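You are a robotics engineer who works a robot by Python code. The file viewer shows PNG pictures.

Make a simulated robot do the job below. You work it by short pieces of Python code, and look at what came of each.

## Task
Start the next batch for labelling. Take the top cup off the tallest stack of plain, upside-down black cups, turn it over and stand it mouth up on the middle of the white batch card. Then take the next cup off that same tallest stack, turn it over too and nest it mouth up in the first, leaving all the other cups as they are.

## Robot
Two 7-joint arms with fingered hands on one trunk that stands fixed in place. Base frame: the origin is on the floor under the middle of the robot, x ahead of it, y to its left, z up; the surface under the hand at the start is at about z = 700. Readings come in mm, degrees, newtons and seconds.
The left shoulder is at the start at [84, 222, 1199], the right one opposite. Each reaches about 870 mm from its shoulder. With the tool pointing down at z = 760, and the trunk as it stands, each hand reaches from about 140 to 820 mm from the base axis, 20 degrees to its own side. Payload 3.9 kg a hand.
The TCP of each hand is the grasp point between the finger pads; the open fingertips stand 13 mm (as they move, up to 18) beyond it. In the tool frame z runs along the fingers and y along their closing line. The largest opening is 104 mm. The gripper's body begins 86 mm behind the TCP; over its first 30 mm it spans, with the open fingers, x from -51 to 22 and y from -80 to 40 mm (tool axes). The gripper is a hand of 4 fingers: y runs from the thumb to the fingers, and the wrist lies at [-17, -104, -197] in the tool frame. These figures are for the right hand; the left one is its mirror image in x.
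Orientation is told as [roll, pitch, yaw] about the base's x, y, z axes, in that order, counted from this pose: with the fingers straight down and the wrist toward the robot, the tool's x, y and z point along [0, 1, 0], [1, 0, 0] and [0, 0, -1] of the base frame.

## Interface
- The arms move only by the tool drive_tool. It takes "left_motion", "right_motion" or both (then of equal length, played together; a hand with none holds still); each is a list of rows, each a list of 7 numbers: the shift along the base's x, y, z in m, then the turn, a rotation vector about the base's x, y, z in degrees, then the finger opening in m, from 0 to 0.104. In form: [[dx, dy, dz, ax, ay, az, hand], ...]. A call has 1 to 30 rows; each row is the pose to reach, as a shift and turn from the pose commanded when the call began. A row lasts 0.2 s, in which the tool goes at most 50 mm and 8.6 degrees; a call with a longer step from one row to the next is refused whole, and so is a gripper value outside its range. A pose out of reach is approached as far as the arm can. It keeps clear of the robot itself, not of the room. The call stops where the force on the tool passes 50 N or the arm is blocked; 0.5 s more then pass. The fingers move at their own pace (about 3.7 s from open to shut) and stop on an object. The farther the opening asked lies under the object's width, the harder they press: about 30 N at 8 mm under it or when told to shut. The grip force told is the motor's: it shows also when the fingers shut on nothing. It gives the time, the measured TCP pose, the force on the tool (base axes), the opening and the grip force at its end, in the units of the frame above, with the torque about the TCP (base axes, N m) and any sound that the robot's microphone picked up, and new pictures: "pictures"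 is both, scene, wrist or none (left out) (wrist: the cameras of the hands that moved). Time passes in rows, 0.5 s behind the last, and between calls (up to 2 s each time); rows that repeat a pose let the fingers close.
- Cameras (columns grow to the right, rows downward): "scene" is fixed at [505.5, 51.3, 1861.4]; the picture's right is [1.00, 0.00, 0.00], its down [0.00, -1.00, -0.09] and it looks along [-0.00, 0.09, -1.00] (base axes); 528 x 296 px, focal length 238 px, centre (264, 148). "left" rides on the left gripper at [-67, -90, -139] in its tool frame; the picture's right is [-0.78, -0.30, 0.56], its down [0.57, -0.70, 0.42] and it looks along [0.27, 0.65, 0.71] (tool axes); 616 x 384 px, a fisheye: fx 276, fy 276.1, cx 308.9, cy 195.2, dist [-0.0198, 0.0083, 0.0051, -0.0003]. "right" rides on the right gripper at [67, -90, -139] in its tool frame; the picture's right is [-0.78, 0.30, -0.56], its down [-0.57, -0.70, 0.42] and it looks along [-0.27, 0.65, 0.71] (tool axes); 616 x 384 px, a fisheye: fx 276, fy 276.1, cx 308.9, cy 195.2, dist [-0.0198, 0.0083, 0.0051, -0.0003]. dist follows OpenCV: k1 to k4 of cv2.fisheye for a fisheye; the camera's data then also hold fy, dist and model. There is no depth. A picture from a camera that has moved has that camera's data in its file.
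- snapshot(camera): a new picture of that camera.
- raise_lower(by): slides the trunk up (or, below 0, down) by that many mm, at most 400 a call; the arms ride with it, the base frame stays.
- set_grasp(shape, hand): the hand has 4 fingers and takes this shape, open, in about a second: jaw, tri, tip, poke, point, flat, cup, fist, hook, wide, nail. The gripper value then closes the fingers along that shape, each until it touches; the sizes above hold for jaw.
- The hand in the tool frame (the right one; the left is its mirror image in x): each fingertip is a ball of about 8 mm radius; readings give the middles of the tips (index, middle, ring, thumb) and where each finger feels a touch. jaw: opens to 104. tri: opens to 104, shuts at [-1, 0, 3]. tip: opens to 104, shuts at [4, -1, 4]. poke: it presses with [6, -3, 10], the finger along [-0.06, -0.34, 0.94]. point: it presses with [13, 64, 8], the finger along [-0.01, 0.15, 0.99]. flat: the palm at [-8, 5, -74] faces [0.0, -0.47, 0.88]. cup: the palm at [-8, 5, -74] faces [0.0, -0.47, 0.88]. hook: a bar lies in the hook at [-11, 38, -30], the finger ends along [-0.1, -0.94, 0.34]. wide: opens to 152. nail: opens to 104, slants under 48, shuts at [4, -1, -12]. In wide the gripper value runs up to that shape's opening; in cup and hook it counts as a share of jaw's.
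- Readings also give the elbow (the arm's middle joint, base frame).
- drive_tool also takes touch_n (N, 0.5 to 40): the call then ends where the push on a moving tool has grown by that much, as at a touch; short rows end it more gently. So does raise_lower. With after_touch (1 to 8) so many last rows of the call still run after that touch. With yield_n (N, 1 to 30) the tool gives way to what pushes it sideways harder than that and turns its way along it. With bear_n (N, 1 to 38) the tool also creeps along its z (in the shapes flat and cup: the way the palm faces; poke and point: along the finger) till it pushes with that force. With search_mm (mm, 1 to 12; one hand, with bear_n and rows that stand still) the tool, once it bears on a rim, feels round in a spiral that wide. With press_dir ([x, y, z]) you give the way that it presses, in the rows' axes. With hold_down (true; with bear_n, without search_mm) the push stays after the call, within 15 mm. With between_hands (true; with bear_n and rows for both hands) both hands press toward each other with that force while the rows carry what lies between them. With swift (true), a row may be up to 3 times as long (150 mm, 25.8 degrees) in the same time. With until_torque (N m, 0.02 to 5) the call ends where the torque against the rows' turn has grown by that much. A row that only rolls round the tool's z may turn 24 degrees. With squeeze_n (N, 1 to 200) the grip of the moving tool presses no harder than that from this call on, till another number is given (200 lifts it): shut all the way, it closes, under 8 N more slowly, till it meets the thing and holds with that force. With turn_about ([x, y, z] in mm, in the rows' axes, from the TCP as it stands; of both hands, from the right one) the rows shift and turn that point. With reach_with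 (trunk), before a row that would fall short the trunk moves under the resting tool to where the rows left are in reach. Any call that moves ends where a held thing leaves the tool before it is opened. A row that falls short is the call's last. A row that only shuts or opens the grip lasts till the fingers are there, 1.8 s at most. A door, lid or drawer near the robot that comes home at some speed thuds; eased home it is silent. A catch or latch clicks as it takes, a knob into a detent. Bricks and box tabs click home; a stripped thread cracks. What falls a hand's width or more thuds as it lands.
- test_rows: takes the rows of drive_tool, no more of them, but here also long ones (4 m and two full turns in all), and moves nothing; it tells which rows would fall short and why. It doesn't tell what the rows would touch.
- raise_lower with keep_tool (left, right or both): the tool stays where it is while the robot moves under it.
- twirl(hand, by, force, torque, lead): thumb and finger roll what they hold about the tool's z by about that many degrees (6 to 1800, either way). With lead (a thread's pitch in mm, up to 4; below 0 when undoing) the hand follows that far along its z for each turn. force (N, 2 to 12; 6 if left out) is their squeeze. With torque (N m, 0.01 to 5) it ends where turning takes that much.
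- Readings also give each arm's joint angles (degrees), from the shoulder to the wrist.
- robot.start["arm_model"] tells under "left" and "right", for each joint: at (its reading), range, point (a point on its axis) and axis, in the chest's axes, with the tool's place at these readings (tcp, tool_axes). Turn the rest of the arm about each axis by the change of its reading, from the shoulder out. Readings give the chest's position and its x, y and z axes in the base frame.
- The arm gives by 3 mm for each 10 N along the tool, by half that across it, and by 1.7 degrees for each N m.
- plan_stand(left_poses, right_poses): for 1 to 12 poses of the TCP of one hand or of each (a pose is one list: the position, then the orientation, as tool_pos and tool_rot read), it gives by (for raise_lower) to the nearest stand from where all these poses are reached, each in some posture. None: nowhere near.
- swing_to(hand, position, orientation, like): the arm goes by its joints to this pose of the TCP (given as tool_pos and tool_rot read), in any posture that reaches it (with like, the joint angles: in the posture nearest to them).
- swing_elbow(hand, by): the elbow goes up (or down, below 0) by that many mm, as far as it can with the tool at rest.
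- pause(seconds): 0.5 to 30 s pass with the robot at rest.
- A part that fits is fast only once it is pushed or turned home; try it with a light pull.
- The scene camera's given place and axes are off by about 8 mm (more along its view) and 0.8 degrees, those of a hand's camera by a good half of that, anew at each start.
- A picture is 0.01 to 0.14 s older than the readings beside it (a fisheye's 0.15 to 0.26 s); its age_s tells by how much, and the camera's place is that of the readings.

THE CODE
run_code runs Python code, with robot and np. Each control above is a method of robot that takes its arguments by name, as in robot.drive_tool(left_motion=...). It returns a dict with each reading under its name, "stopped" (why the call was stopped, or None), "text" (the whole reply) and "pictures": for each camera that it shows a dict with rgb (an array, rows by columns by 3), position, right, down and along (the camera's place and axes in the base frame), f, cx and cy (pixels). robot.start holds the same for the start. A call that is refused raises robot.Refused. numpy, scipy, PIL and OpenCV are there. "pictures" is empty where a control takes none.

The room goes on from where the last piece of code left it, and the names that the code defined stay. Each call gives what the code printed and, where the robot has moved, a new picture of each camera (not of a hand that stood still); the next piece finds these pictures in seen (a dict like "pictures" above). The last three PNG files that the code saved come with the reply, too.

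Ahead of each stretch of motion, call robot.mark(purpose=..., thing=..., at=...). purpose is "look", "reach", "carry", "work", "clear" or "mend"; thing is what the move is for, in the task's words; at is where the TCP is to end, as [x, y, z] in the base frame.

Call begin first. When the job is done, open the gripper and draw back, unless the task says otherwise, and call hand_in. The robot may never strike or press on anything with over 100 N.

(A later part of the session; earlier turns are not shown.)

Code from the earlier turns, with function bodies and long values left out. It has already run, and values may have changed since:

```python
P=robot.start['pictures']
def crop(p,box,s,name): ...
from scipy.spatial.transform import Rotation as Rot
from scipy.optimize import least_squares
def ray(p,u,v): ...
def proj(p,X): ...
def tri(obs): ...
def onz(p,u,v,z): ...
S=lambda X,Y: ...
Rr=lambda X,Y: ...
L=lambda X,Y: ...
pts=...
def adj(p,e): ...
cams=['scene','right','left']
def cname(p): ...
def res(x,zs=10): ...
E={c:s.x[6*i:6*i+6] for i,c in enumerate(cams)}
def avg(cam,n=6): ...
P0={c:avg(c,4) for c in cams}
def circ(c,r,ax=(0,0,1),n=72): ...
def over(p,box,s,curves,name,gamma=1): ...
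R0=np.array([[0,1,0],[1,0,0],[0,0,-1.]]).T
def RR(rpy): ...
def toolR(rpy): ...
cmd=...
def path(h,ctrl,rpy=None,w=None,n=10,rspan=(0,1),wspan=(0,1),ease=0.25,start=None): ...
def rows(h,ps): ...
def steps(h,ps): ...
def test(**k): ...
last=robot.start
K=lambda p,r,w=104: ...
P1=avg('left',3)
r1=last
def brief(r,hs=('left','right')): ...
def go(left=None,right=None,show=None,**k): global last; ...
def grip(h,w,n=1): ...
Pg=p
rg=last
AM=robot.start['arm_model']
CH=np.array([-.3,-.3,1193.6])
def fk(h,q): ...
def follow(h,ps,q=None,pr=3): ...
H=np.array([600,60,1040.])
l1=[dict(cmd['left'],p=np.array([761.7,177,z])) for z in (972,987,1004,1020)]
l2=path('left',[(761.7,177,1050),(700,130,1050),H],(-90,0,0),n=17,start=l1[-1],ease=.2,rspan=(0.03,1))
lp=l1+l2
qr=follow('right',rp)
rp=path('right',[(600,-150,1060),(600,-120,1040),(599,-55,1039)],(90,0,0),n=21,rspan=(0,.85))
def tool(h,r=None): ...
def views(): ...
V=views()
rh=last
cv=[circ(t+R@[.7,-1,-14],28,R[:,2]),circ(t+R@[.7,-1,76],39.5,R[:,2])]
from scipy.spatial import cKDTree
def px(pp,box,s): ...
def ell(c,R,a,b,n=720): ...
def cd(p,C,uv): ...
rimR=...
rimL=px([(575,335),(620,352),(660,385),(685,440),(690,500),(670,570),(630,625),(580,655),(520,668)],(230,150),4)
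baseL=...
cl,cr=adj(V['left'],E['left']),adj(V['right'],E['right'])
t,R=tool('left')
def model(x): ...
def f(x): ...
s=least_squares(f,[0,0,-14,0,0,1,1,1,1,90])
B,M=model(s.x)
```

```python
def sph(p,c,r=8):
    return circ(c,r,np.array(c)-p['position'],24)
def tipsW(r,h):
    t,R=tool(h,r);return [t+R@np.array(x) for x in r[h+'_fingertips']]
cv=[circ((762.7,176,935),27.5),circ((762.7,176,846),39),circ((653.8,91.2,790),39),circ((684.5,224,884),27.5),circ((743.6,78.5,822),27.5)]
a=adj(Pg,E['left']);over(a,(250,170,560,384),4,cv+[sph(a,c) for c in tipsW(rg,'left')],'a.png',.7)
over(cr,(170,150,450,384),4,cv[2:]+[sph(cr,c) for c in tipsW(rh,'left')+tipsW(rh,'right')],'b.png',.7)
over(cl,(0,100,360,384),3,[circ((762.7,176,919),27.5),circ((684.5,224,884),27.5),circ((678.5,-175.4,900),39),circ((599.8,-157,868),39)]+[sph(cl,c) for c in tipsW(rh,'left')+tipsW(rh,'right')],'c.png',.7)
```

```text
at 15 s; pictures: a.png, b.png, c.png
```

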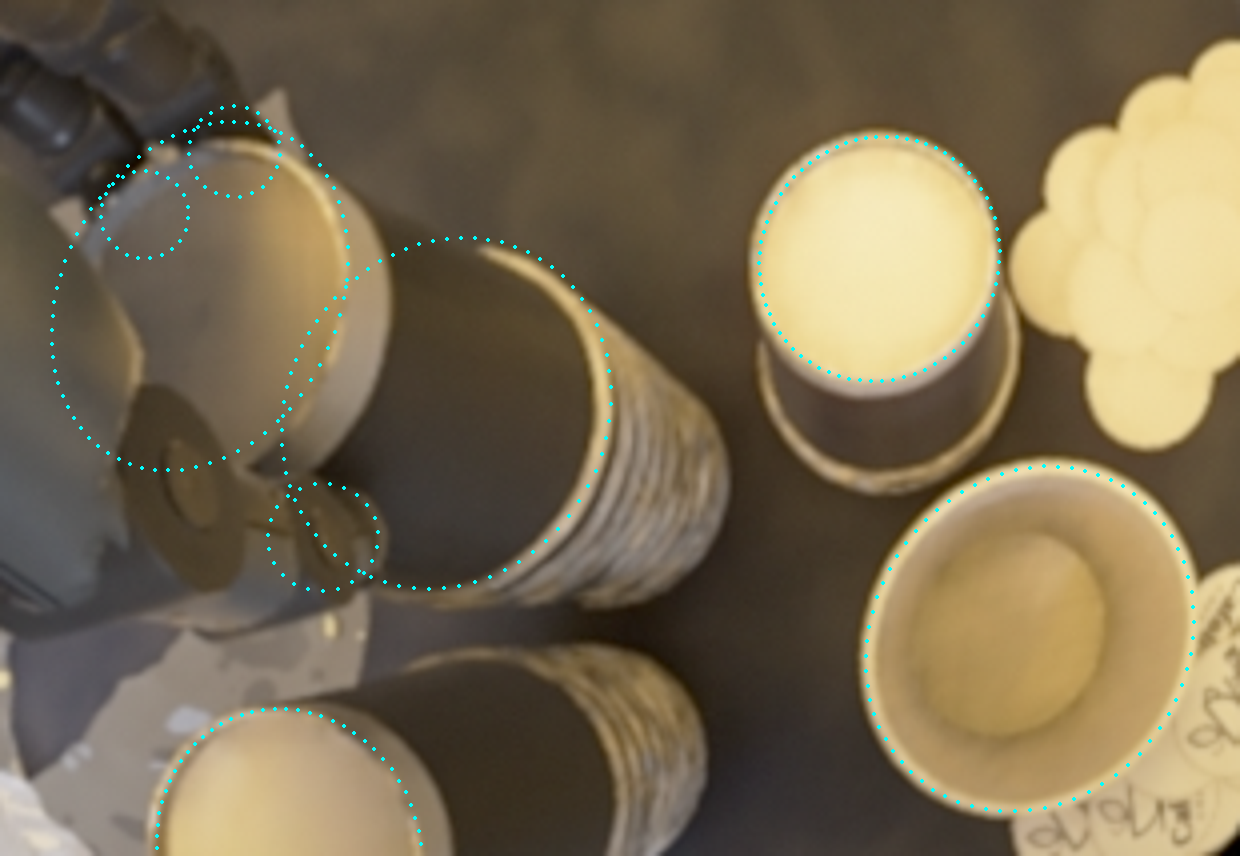

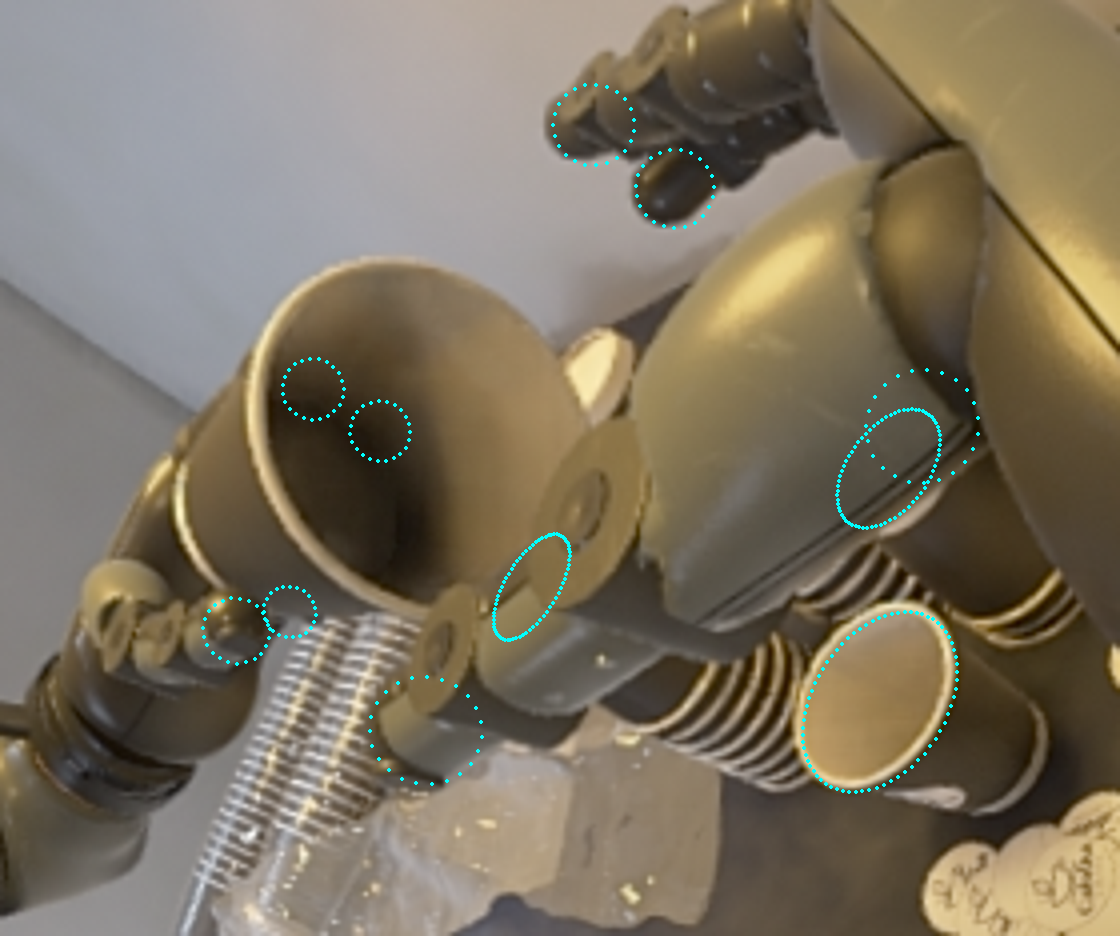

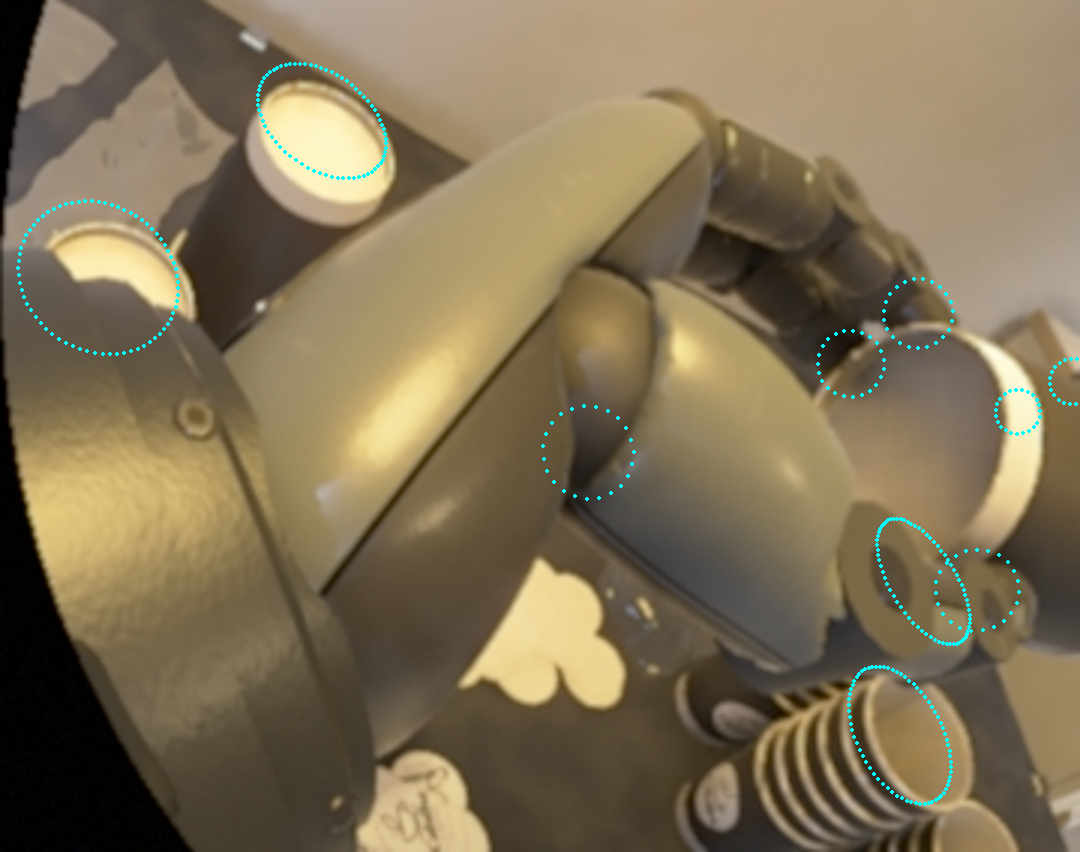

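```python
from scipy.ndimage import map_coordinates
def ridge(p,C,shift=(0,0),w=2.5):
    g=np.asarray(p['rgb'],float).mean(2);U=proj(p,C)+shift;T=np.gradient(U,axis=0);N=np.c_[T[:,1],-T[:,0]];N/=np.linalg.norm(N,axis=1)[:,None]
    ts=np.arange(-w,w+.01,.1);out=[]
    for u,n in zip(U,N):
        q=u+np.outer(ts,n)
        if q[:,1].max()>g.shape[0]-2 or q[:,0].max()>g.shape[1]-2 or q.min()<1: continue
        v=map_coordinates(g,[q[:,1],q[:,0]],order=3,prefilter=False);i=v.argmax()
        if 3<i<len(ts)-4 and v[i]-max(v[0],v[-1])>8: out.append(q[i])
    return np.array(out)
C0={'single':(653.8,91.2,790),'U1':(599.8,-157,868),'U2':(678.5,-175.4,900),'U3':(531.2,-220,832),'A':(762.7,176,935),'B':(684.5,224,884),'C':(743.6,78.5,822),'A2':(762.7,176,917)}
OB=[]
def addr(c,p,n,shift=(0,0),w=2.5): OB.append((c,p,n,ridge(adj(p,E[c]),circ(C0[n],38.5,n=25)[:-1],shift,w)))
for n in('single','U1','U2','U3'):
    addr('right',P0['right'],n);addr('left',P0['left'],n)
addr('scene',P0['scene'],'single',w=1.5);addr('left',P1,'single');addr('left',Pg,'single');addr('right',V['right'],'single',(-.5,-1.5));addr('left',V['left'],'U1',(5.5,3.5))
def addp(c,p,n,pp,box,s): OB.append((c,p,n,px(pp,box,s)))
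addp('right',P0['right'],'A',[(437,185),(465,122),(555,83),(640,112),(676,175),(640,243),(550,273),(470,248)],(55,90),8)
addp('right',P0['right'],'B',[(82,420),(120,348),(205,316),(275,340),(303,400),(265,478),(180,517),(105,488)],(55,90),8)
addp('right',P0['right'],'C',[(652,730),(685,665),(755,640),(830,668),(865,735),(835,805),(765,832),(685,803)],(55,90),8)
addp('left',P1,'A',[(362,650),(378,575),(430,513),(505,488),(575,515),(608,575),(607,650),(570,720),(520,760),(470,770),(385,725)],(220,110),4)
addp('left',Pg,'C',[(753,260),(790,170),(880,132),(965,168),(998,250),(960,345),(875,384),(785,347)],(250,170),4)
addp('left',Pg,'B',[(151,835),(175,765),(220,723),(280,708),(350,727),(398,775),(420,845)],(250,170),4)
addp('left',V['left'],'A2',[(261,110),(275,88),(305,82),(345,95),(380,125),(394,160),(383,190),(350,198),(305,180),(270,145)],(0,100),3)
addp('left',V['left'],'B',[(50,245),(70,229),(100,223),(140,232),(175,260),(192,300)],(0,100),3)
addp('right',V['right'],'A2',[(562,365),(583,338),(605,328),(621,340),(620,365),(605,397),(587,416)],(170,150),4)
PO=[(cname(p),p,n,(u,v)) for n in('card1','card2','card3','card4','sticker') for p,u,v in pts[n]]
pn=['card1','card2','card3','card4','sticker'];cn=list(C0)
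def unpack(x):
    E={c:x[6*i:6*i+6] for i,c in enumerate(cams)};X=dict(zip(cn+pn,x[21:].reshape(-1,3)));return E,x[18],x[19],x[20],X
def res2(x,pr=False):
    E,zt,rb,rr,X=unpack(x);r=[]
    for c,p,n,uv in OB:
        d=cd(adj(p,E[c]),circ(X[n],rb if n[0] in 'ABC' else rr,n=200),uv);r+=list(d/(.4*max(1,len(d)/8)**.5))
        if pr:print(c,n,len(d),d.mean().round(2),d.std().round(2))
    for c,p,n,uv in PO: r+=list((proj(adj(p,E[c]),X[n])[0]-uv)/.4)
    r+=[(X[n][2]-zt-.5)/.7 for n in pn]
    r+=list(E['scene']/[5,5,9,.5,.5,.5])
    for c in cams[1:]: r+=list(E[c]/[3,3,4,.35,.35,.35])
    r+=[(zt-700)/8,*((X['A']-X['A2'])[:2]/1.5)]
    return np.array(r)
x0=np.r_[np.concatenate([E[c] for c in cams]),700,27.5,38.5,np.concatenate([C0[n] for n in cn]),np.concatenate([onz(*pts[n][1],700) for n in pn])]
s2=least_squares(res2,x0,loss='soft_l1',diff_step=None);res2(s2.x,True)
E2,zt,rb,rr,X=unpack(s2.x);print(s2.cost,E2,zt,rb,rr)
for n in X:print(n,X[n])
cl,cr=adj(V['left'],E2['left']),adj(V['right'],E2['right'])
s=least_squares(f,[0,0,-14,0,0,1,1,1,1,90]);print(s.x,s.cost)
B,M=model(s.x);print(B.mean(0),M.mean(0))
```

```text
right single 24 0.08 0.35
left single 19 0.2 0.25
right U1 24 0.24 0.41
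left U1 18 0.13 0.6
right U2 20 0.06 0.21
left U2 23 0.35 0.23
right U3 24 -0.08 0.17
left U3 24 0.31 0.27
scene single 23 0.25 0.15
left single 24 -0.06 0.52
left single 24 -0.46 0.32
right single 24 0.03 0.2
left U1 14 -0.31 0.78
right A 8 0.07 0.29
right B 8 0.12 0.55
right C 8 0.34 0.54
left A 11 0.09 0.42
left C 8 -0.12 0.28
left B 7 -0.29 0.75
left A2 10 -0.38 0.53
left B 6 0.25 0.2
right A2 7 -0.28 0.52
98.17681914828215 {'scene': array([ 1.83,  2.15, -2.65, -0.62,  0.65,  0.24]), 'right': array([-0.58, -1.32, -5.28, -0.12,  0.44, -0.28]), 'left': array([ 4.23, -1.61, -0.86,  0.37, -0.4 ,  0.52])} 705.6490557727518 28.101783285724693 37.67980980712998
single [654.27  86.79 795.5 ]
U1 [ 597.26 -154.56  881.38]
U2 [ 677.72 -174.54  909.41]
U3 [ 529.77 -217.83  843.89]
A [764.5  172.4  935.75]
B [685.73 222.32 881.91]
C [744.04  74.27 825.9 ]
A2 [763.99 175.28 917.87]
card1 [412.99  13.82 706.16]
card2 [489.31  20.37 706.22]
card3 [ 500.98 -106.27  706.22]
card4 [ 424.04 -112.46  705.98]
sticker [693.77 -87.14 706.2 ]
[ -4.73  -3.77 -13.15  -1.98   0.39   0.94   0.9    0.94   0.91  98.14] 251.66309390612756
[ 596.2    74.02 1046.13] [ 599.76  -24.04 1045.11]
at 15 s; pictures: none, as the robot has not moved
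```

```python
# fingertip ball centres as seen
FT=[('right',V['right'],tipsW(rh,'right')[0],px([(584,120)],(170,150),4)[0]),('right',V['right'],tipsW(rh,'right')[1],px([(669,187)],(170,150),4)[0]),
    ('left',P1,tipsW(r1,'left')[0],px([(335,328)],(220,110),4)[0]),('left',P1,tipsW(r1,'left')[1],px([(242,392)],(220,110),4)[0])]
VW=[P0['right'],P0['left'],P1,Pg,V['right'],V['left']]
def vid(p):
    if p is P['right']:return 0
    if p is P['left']:return 1
    for i,q in enumerate(VW):
        if q is p:return i
n0=len(s2.x)
def camf(x,c,p,view=True):
    q=adj(p,x[6*cams.index(c):6*cams.index(c)+6]);i=vid(p)
    if i is not None and view:q=adj(q,x[n0+6*i:n0+6*i+6])
    k=1+x[n0+36+cams.index(c)]/100;q['f']=q['f']*k
    if 'fy' in q:q['fy']=q['fy']*k
    return q
def cupm(x):
    y=x[n0+39:];Rc=R@Rot.from_rotvec(np.radians([y[3],y[4],0])).as_matrix();b=t+R@y[:3]
    return ell(b,Rc,x[19]*(1+y[6]/100),x[19]*(1-y[6]/100),200),ell(b+Rc[:,2]*y[5],Rc,x[20]*(1+y[7]/100),x[20]*(1-y[7]/100),200)
def res3(x,pr=False):
    E,zt,rb,rr,X=unpack(x[:n0]);r=[]
    for c,p,n,uv in OB:
        d=cd(camf(x,c,p),circ(X[n],rb if n[0] in 'ABC' else rr,n=120),uv);r+=list(d/(.4*max(1,len(d)/8)**.5))
        if pr:print(c,n,len(d),d.mean().round(2),d.std().round(2))
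    for c,p,n,uv in PO: r+=list((proj(camf(x,c,p),X[n])[0]-uv)/.4)
    for c,p,W,uv in FT:
        d=proj(camf(x,c,p,False),W)[0]-uv;r+=list(d/1.)
        if pr:print('tip',d)
    B,M=cupm(x);cl,cr=camf(x,'left',V['left']),camf(x,'right',V['right'])
    for d in(cd(cl,B,baseL),cd(cl,M,rimL),cd(cr,M,rimR)):
        r+=list(d/.5)
        if pr:print(d)
    y=x[n0+39:]
    r+=[(y[0]-.5)/1.5,(y[1]+1)/1.5,(y[5]-(X['single'][2]-zt))/1]
    r+=[(X[n][2]-zt-.5)/.7 for n in pn]
    r+=list(E['scene']/[5,5,9,.5,.5,.5])
    for c in cams[1:]: r+=list(E[c]/[3,3,4,.35,.35,.35])
    r+=[(zt-700)/8,*((X['A']-X['A2'])[:2]/1.5)]
    r+=list((x[n0:n0+36].reshape(6,6)/[2,2,2,.3,.3,.3]).ravel())+list(x[n0+36:n0+39]/.5)
    return np.array(r)
s3=least_squares(res3,np.r_[s2.x,np.zeros(39),0,0,-13,0,0,90,0,0],loss='soft_l1',max_nfev=25);res3(s3.x,True)
E3,zt,rb,rr,X=unpack(s3.x[:n0]);print(s3.cost,E3,zt,rb,rr);print(s3.x[n0:n0+36].reshape(6,6),s3.x[n0+36:])
for n in X:print(n,X[n])
B,M=cupm(s3.x);print(B.mean(0),M.mean(0))
a,b=camf(s3.x,'right',V['right']),camf(s3.x,'right',V['right'],False)
Bm=lambda p:np.c_[p['right'],p['down'],p['along']]
for W in(B,M):print('as right arm sees',b['position']+Bm(b)@Bm(a).T@(W[:-1].mean(0)-a['position']))
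```

```text
right single 24 0.04 0.23
left single 19 0.2 0.25
right U1 24 -0.01 0.16
left U1 18 0.15 0.39
right U2 20 -0.07 0.2
left U2 23 0.33 0.13
right U3 24 -0.06 0.13
left U3 24 0.28 0.16
scene single 23 0.25 0.15
left single 24 -0.18 0.11
left single 24 -0.14 0.14
right single 24 -0.21 0.13
left U1 14 -0.2 0.3
right A 8 -0.09 0.17
right B 8 0.04 0.19
right C 8 0.17 0.26
left A 11 0.06 0.41
left C 8 -0.11 0.21
left B 7 -0.04 0.34
left A2 10 -0.04 0.42
left B 6 0.07 0.21
right A2 7 -0.5 0.43
tip [0.88 0.67]
tip [-0.18 -0.25]
tip [-0.88 -0.19]
tip [ 0.77 -0.06]
[-2.42 -0.47  0.4   0.49 -0.01 -0.51 -0.25  0.1   0.11 -0.29]
[-0.11 -0.36  0.06 -0.2   0.07  0.39  0.73 -0.1  -0.69]
[ 0.84  0.37 -0.08 -0.37 -0.17  0.3   0.61  1.07  0.43 -0.38 -0.44  0.5   0.91]
72.7551473761577 {'scene': array([ 1.47,  1.83, -0.96, -0.56,  0.63, -0.  ]), 'right': array([ 1.01,  0.98, -7.54,  0.14,  0.2 , -0.13]), 'left': array([ 0.47, -1.31,  0.19,  0.1 , -0.04,  0.41])} 706.562742358414 27.719969494882665 37.602162331919025
[[-0.47 -0.91  0.63  0.08 -0.04 -0.11]
 [-0.01  1.27 -0.39  0.03  0.02 -0.17]
 [-0.02  0.24 -2.73 -0.13 -0.01 -0.05]
 [ 1.24  1.13  0.44 -0.    0.21  0.17]
 [-2.63 -0.35 -2.83  0.18 -0.04 -0.  ]
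 [-0.43 -2.28  1.89  0.06 -0.25  0.45]] [ -0.02   0.24   0.49   1.67  -0.34 -14.49  -1.15  -2.3   90.44   8.73   2.07]
single [653.14  88.98 796.98]
U1 [ 599.62 -154.18  876.94]
U2 [ 679.02 -173.24  907.73]
U3 [ 530.8  -216.22  844.25]
A [762.28 174.16 938.91]
B [684.31 220.9  887.78]
C [742.42  76.82 827.31]
A2 [762.11 175.32 921.51]
card1 [413.21  15.04 707.07]
card2 [489.33  21.94 707.14]
card3 [ 501.66 -104.39  707.14]
card4 [ 424.94 -110.99  706.9 ]
sticker [693.87 -84.45 707.11]
[ 599.64   75.39 1039.63] [ 601.61  -14.97 1042.91]
as right arm sees [ 601.33   76.16 1036.19]
as right arm sees [ 603.49  -14.19 1039.64]
at 15 s; pictures: none, as the robot has not moved
```

```python
robot.mark(purpose='reach',thing='first cup, by its rim, to finish turning it over',at=[601,-10,1041])
go(right=path('right',[(601,-9.5,1041.3)],w=90,n=6))
if not last['stopped']:
    go(right=grip('right',64,1),squeeze_n=1.5,show=('left','right'))
V2=views();rh2=last
crop(V2['left'],(230,150,470,360),4,'a.png');crop(V2['right'],(170,130,430,360),4,'b.png');crop(V2['scene'],(250,130,340,230),9,'c.png')
```

```text
clock: 16.4
right_tool_pos: [603.1, -9.5, 1042.9]
right_tool_rot: [89.8, 0.1, 0.2]
right_wrist_force: [-0.2, 0.2, -0.4]
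right_moment: [0.03, 0.0, -0.02]
right_width: 89.0
right_grasp_force: 0.1
right_shape: tri
right_fingertips: [[11.2, 52.1, 4.8], [-10.5, 53.6, 3.9], [-29.4, -6.4, -54.1], [0.1, -53.7, 2.7]]
right_joint angles: [13.0, 12.5, -9.9, 110.6, 69.8, -43.8, 46.0]
right_elbow: [168.2, -279.3, 922.6]
right joints allow a turn about the tool's z of: [150.0, -130.0]
chest position: [-0.3, -0.3, 1193.8]
stopped: None

clock: 18.5
left_tool_pos: [600.3, 60.9, 1041.1]
left_tool_rot: [-89.8, 0.0, 0.2]
left_wrist_force: [0.7, -0.4, -0.3]
left_mean force: [0.55, -0.25, -0.23]
left_moment: [0.0, -0.01, 0.1]
left_width: 49.6
left_grasp_force: 4.3
left_shape: tri
left_fingertips: [[-9.7, 31.6, 3.6], [11.6, 31.8, 4.0], [29.8, -6.7, -61.8], [0.3, -34.8, 2.8]]
left_touch: [[-6.9, 26.1, 5.4], [8.7, 27.0, 3.9], -, [0.3, -27.7, 2.6]]
left_joint angles: [14.1, 35.7, -15.5, 111.4, 90.2, -30.1, 44.8]
left_elbow: [171.1, 381.9, 969.2]
right_tool_pos: [602.9, -9.7, 1043.0]
right_tool_rot: [89.8, 0.1, 0.2]
right_wrist_force: [-0.7, -0.5, 1.2]
right_mean force: [-0.46, 0.07, 0.03]
right_moment: [-0.02, 0.02, 0.01]
right_width: 67.5
right_grasp_force: 1.8
right_shape: tri
right_fingertips: [[9.5, 39.3, 3.6], [-11.0, 40.7, 4.4], [-30.0, -7.4, -56.5], [1.4, -42.0, 3.2]]
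right_touch: [-, -, -, [1.6, -35.8, -7.7]]
right_joint angles: [12.9, 12.5, -9.9, 110.6, 69.8, -43.7, 46.0]
right_elbow: [168.2, -279.3, 922.6]
right joints allow a turn about the tool's z of: [150.0, -130.0]
chest position: [-0.3, -0.4, 1193.8]
stopped: None
at 19 s; pictures: scene, right, a.png, b.png, c.png
```

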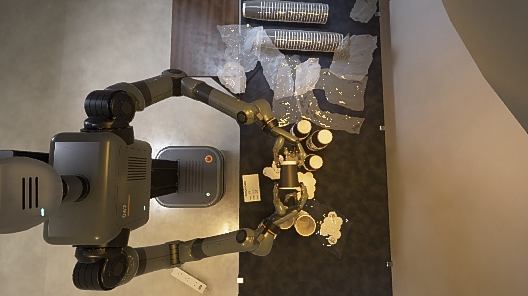

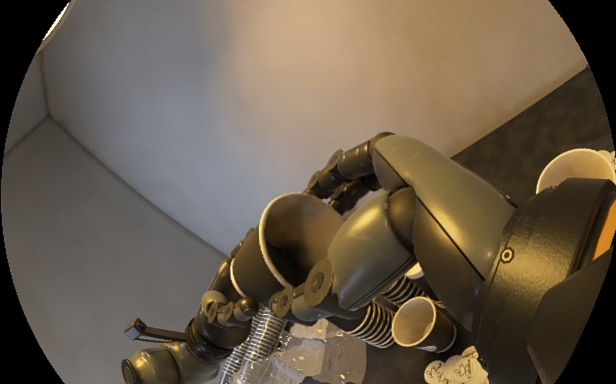

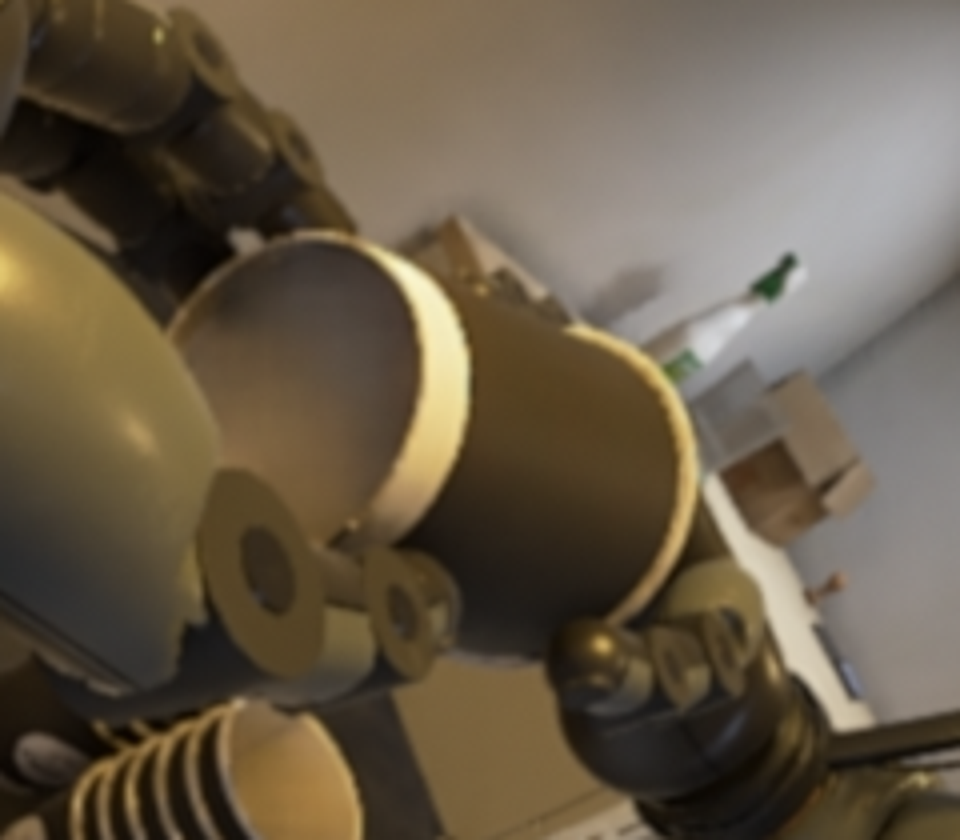

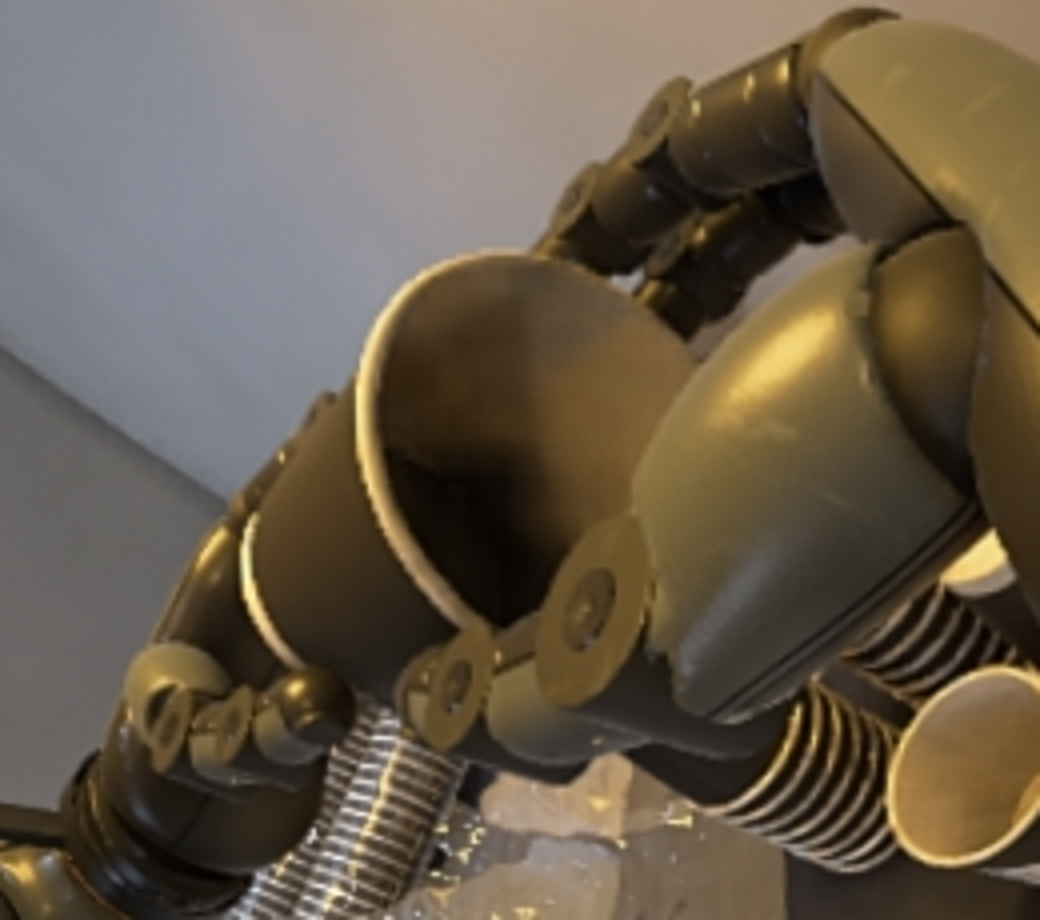

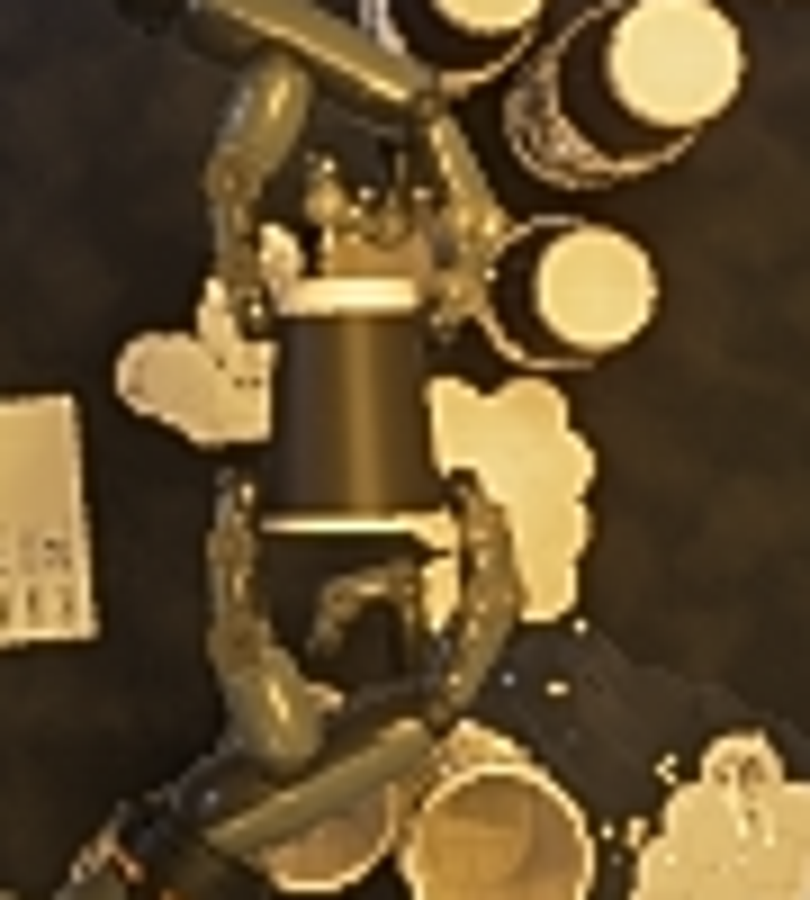

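```python
go(right=grip('right',60,1),squeeze_n=2.4)
print(last['right_touch'])
tc=last['right_touch']
ok=(not isinstance(tc,str)) and sum(isinstance(x,(list,tuple,np.ndarray)) for x in tc)>=3 or (isinstance(tc,str) and tc.count('[')>=4)
if ok:
    robot.mark(purpose='clear',thing='first cup, now in the right hand',at=[600,100,1040])
    go(left=grip('left',76,1),show=('left','right'))
V3=views();rh3=last
crop(V3['left'],(230,150,470,360),4,'a.png');crop(V3['right'],(170,130,430,360),4,'b.png');crop(V3['scene'],(250,130,340,230),9,'c.png')
```

```text
clock: 19.2
right_tool_pos: [602.9, -9.7, 1043.0]
right_tool_rot: [89.8, 0.1, 0.2]
right_wrist_force: [-1.6, 0.8, 0.1]
right_mean force: [-0.96, 0.34, -0.27]
right_moment: [-0.01, 0.01, 0.01]
right_width: 64.6
right_grasp_force: 2.7
right_shape: tri
right_fingertips: [[9.5, 39.3, 3.6], [-10.9, 39.3, 3.9], [-30.2, -7.2, -58.6], [-0.1, -41.4, 3.2]]
right_touch: [[7.9, 34.3, -4.0], -, -, [1.1, -35.1, -5.0]]
right_joint angles: [12.9, 12.5, -9.9, 110.6, 69.8, -43.8, 46.0]
right_elbow: [168.2, -279.3, 922.6]
right joints allow a turn about the tool's z of: [150.0, -130.0]
chest position: [-0.3, -0.4, 1193.8]
stopped: None

[[7.9, 34.3, -4.0], None, None, [1.1, -35.1, -5.0]]
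at 19 s; pictures: scene, a.png, b.png, c.png
```

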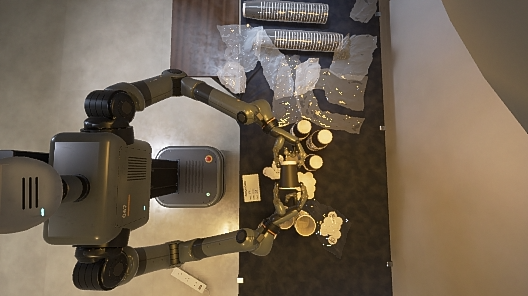

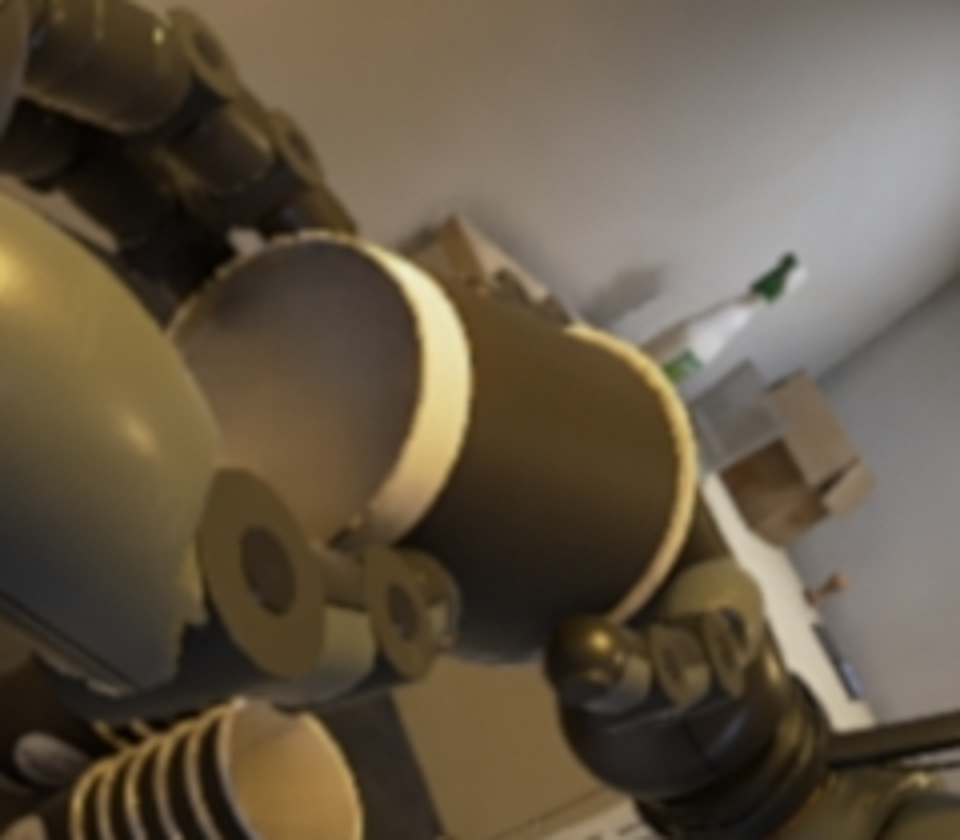

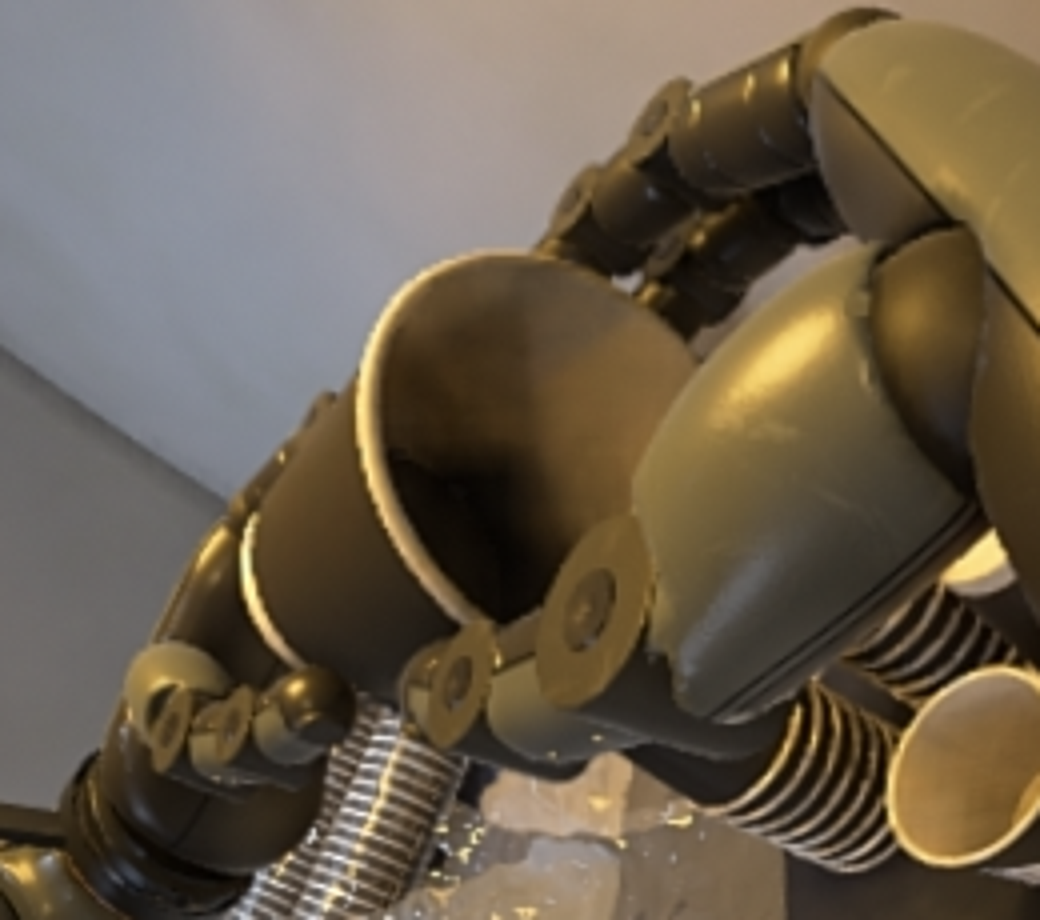

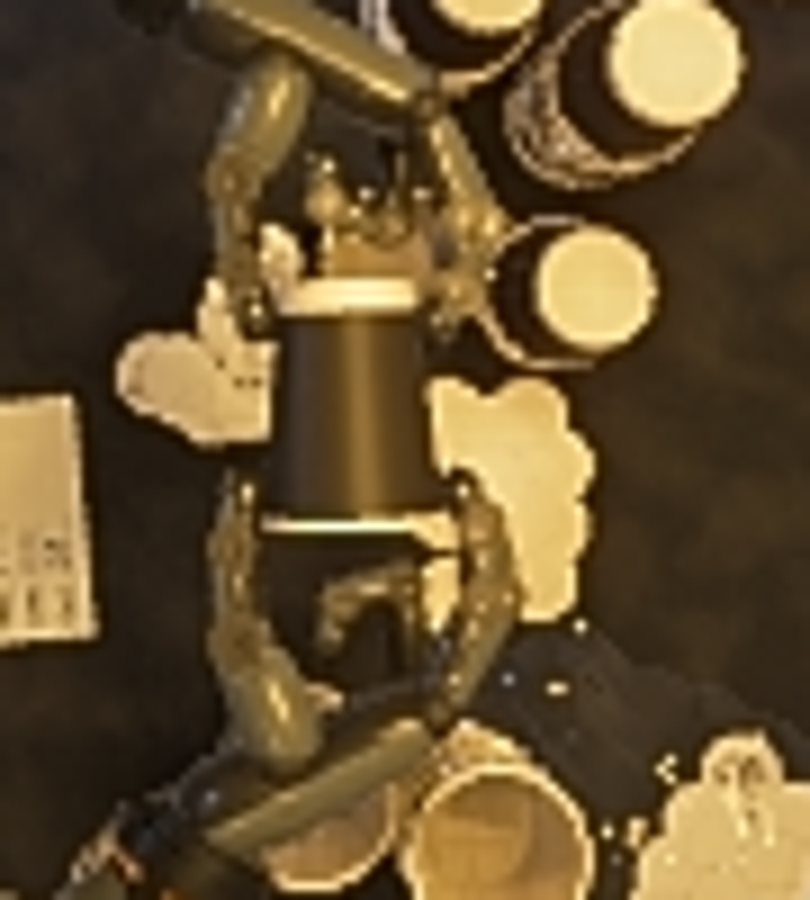

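```python
robot.mark(purpose='clear',thing='first cup, now in the right hand',at=[600,60,1040])
go(left=grip('left',76,1),show=('left','right'))
V3=views();rh3=last
crop(V3['left'],(230,150,470,360),4,'a.png');crop(V3['right'],(170,130,430,360),4,'b.png');crop(V3['scene'],(250,130,340,230),9,'c.png')
```

```text
clock: 20.7
left_tool_pos: [600.1, 60.9, 1041.2]
left_tool_rot: [-89.8, -0.1, 0.1]
left_wrist_force: [-0.8, -0.2, 0.1]
left_mean force: [0.59, 0.03, 0.01]
left_moment: [0.02, -0.01, -0.04]
left_width: 73.7
left_grasp_force: 0.1
left_shape: tri
left_fingertips: [[-11.4, 45.2, 3.9], [10.5, 46.1, 3.9], [30.6, -7.2, -54.9], [-0.2, -46.4, 2.3]]
left_joint angles: [14.1, 35.7, -15.4, 111.4, 90.4, -30.3, 44.6]
left_elbow: [171.1, 381.9, 969.2]
right_tool_pos: [603.1, -9.8, 1043.0]
right_tool_rot: [89.8, 0.1, 0.2]
right_wrist_force: [-1.3, 0.0, 0.7]
right_mean force: [-0.27, -0.13, -0.18]
right_moment: [0.01, -0.02, 0.01]
right_width: 64.5
right_grasp_force: 2.4
right_shape: tri
right_fingertips: [[9.5, 39.3, 3.6], [-10.9, 39.3, 3.9], [-30.3, -6.1, -58.4], [1.1, -41.8, 2.0]]
right_touch: [[7.7, 35.8, -3.0], [-9.2, 34.1, 3.0], -, [1.3, -36.1, -5.5]]
right_joint angles: [13.0, 12.5, -9.9, 110.6, 69.8, -43.8, 46.0]
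right_elbow: [168.2, -279.3, 922.6]
left joints allow a turn about the tool's z of: [120.0, -170.0]
chest position: [-0.3, -0.4, 1193.8]
stopped: None
at 21 s; pictures: scene, left, a.png, b.png, c.png
```

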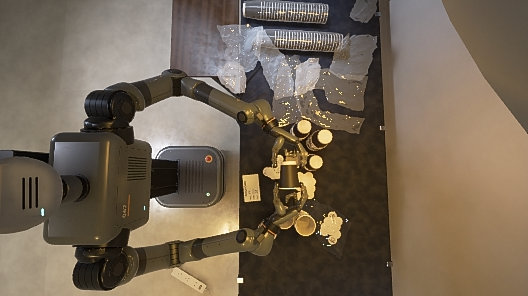

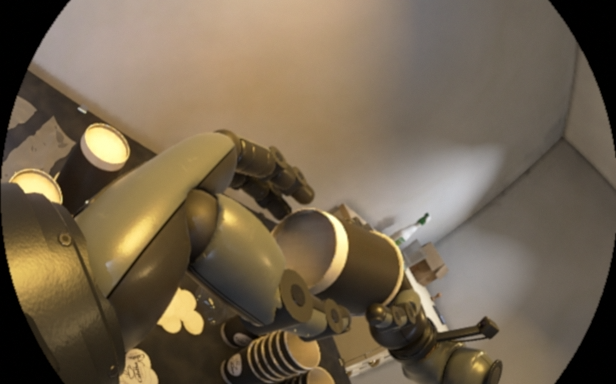

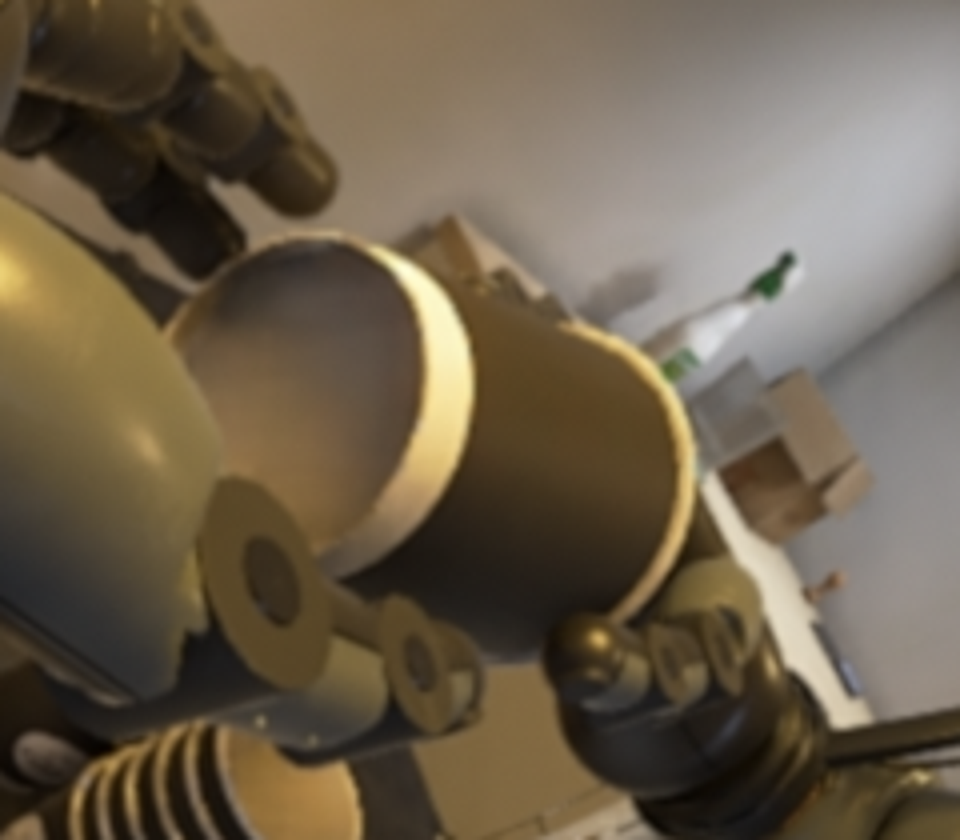

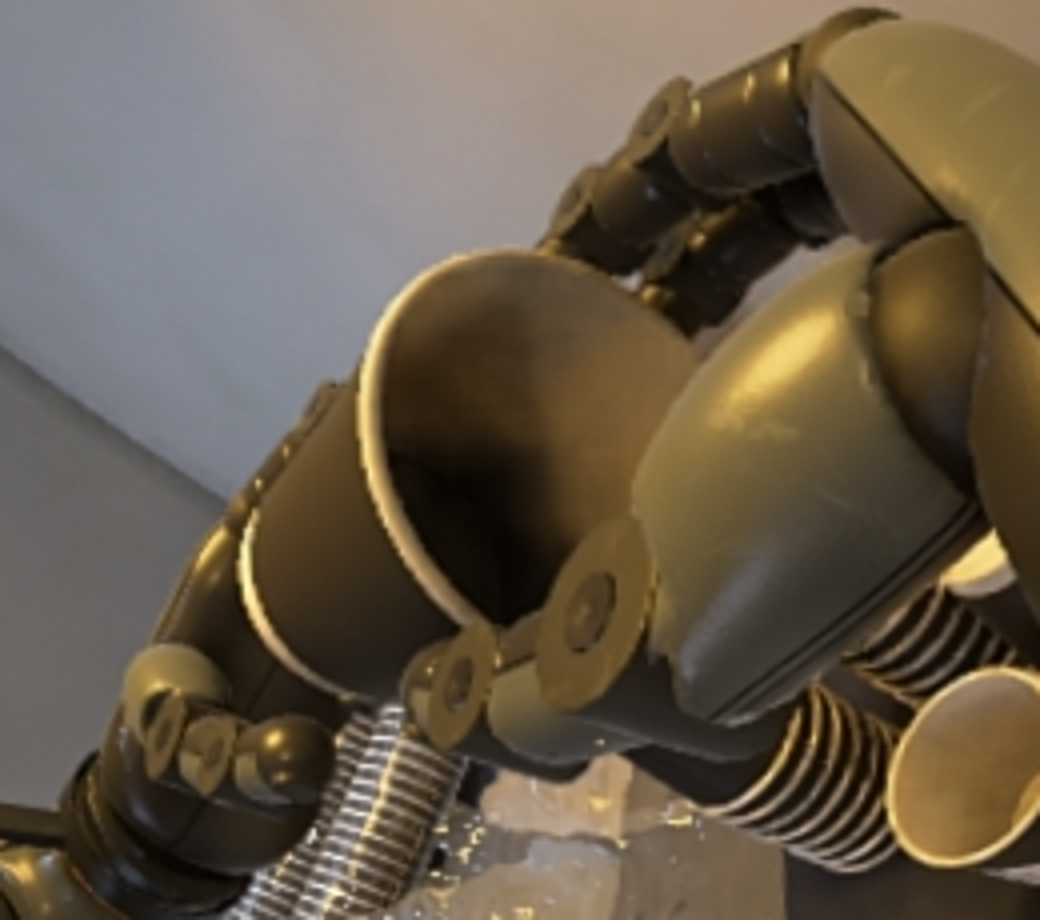

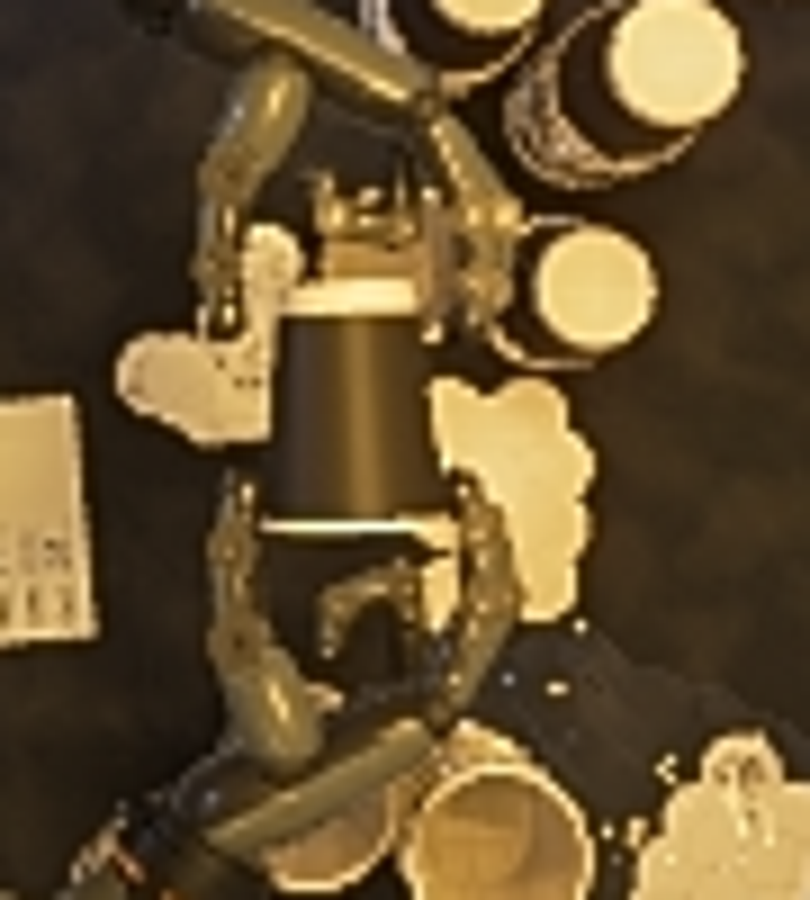

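```python
l0=[dict(cmd['left'],p=cmd['left']['p']+[0,d,0]) for d in(4,12,24)]
r0=[dict(cmd['right'],p=cmd['right']['p']+[0,-d,0]) for d in(3,9,17)]
lp=l0+path('left',[(600,130,1040),(762,176,1060),(762,176.5,960)],(0,0,0),n=18,start=l0[-1],ease=.2,rspan=(0,.95))
rp=r0+path('right',[(601,-60,1041),(458,-44,1000),(458,-44,815)],(0,0,0),n=18,start=r0[-1],ease=.2,rspan=(0,.9))
print(steps('left',lp),steps('right',rp));test(left=lp,right=rp)
robot.mark(purpose='carry',thing='first cup, mouth up to the middle of the white batch card',at=[458,-44,790])
go(left=lp,right=rp)
V4=views();r4=last
t,R=tool('right');cc=np.mean([X[f'card{i}'] for i in(1,2,3,4)],0)
def poly(ps): return np.concatenate([np.linspace(a,b,20) for a,b in zip(ps,ps[1:]+ps[:1])])
card=poly([X[f'card{i}'] for i in(1,2,3,4)])
cv=[circ(t+R@[0,0,-5],37.6,R[:,2]),circ(t+R@[0,-2,85],27.7,R[:,2]),card,circ(cc,27.7),circ(X['single'],37.6),circ(X['U1'],37.6)]
over(adj(V4['right'],E3['right']),(100,130,400,384),4,cv,'a.png',.7)
over(adj(V4['left'],E3['left']),(250,150,550,384),4,[circ(X['A2'],27.7),circ(X['B'],27.7),circ(X['C'],27.7),circ(X['single'],37.6)],'b.png',.7)
```

```text
(np.float64(15.704575644155481), np.float64(6.341186722936932)) (np.float64(19.678635443567927), np.float64(6.693474874211201))
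every row is in reach
left fingertips at the last pose, as now bent (base frame): [[807.0, 166.0, 957.0], [808.0, 188.0, 957.0], [755.0, 206.0, 1016.0], [715.0, 176.0, 958.0]]
right fingertips at the last pose, as now bent (base frame): [[499.0, -34.0, 811.0], [499.0, -55.0, 811.0], [453.0, -74.0, 873.0], [417.0, -44.0, 812.0]]
clock: 25.4
left_tool_pos: [762.2, 176.0, 958.6]
left_tool_rot: [0.0, -0.1, 0.1]
left_wrist_force: [-0.2, -0.7, 0.3]
left_moment: [0.01, -0.02, -0.02]
left_width: 73.7
left_grasp_force: 0.1
left_shape: tri
left_fingertips: [[-11.4, 45.2, 3.9], [10.5, 46.1, 3.9], [29.0, -6.6, -54.7], [-0.2, -46.4, 2.3]]
left_joint angles: [62.1, 40.4, -53.3, 72.4, 46.2, -64.6, 43.9]
left_elbow: [338.4, 340.5, 1124.0]
right_tool_pos: [458.5, -44.2, 814.7]
right_tool_rot: [0.3, -0.1, -0.2]
right_wrist_force: [0.6, 0.4, 0.2]
right_moment: [0.01, 0.01, 0.03]
right_width: 64.6
right_grasp_force: 3.1
right_shape: tri
right_fingertips: [[9.5, 39.3, 3.6], [-10.9, 39.3, 3.9], [-30.3, -6.1, -58.4], [1.1, -41.8, 2.0]]
right_touch: [[7.7, 35.8, -2.8], [-9.9, 33.8, 3.4], -, [0.5, -35.8, -5.7]]
right_joint angles: [13.3, 29.3, -55.2, 119.9, -5.8, -84.5, 64.4]
right_elbow: [155.3, -340.1, 941.1]
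left joints allow a turn about the tool's z of: [60.0, -70.0]
right joints allow a turn about the tool's z of: [60.0, -260.0]
chest position: [-0.1, -0.3, 1193.7]
stopped: None
at 25 s; pictures: scene, right, left, a.png, b.png
```

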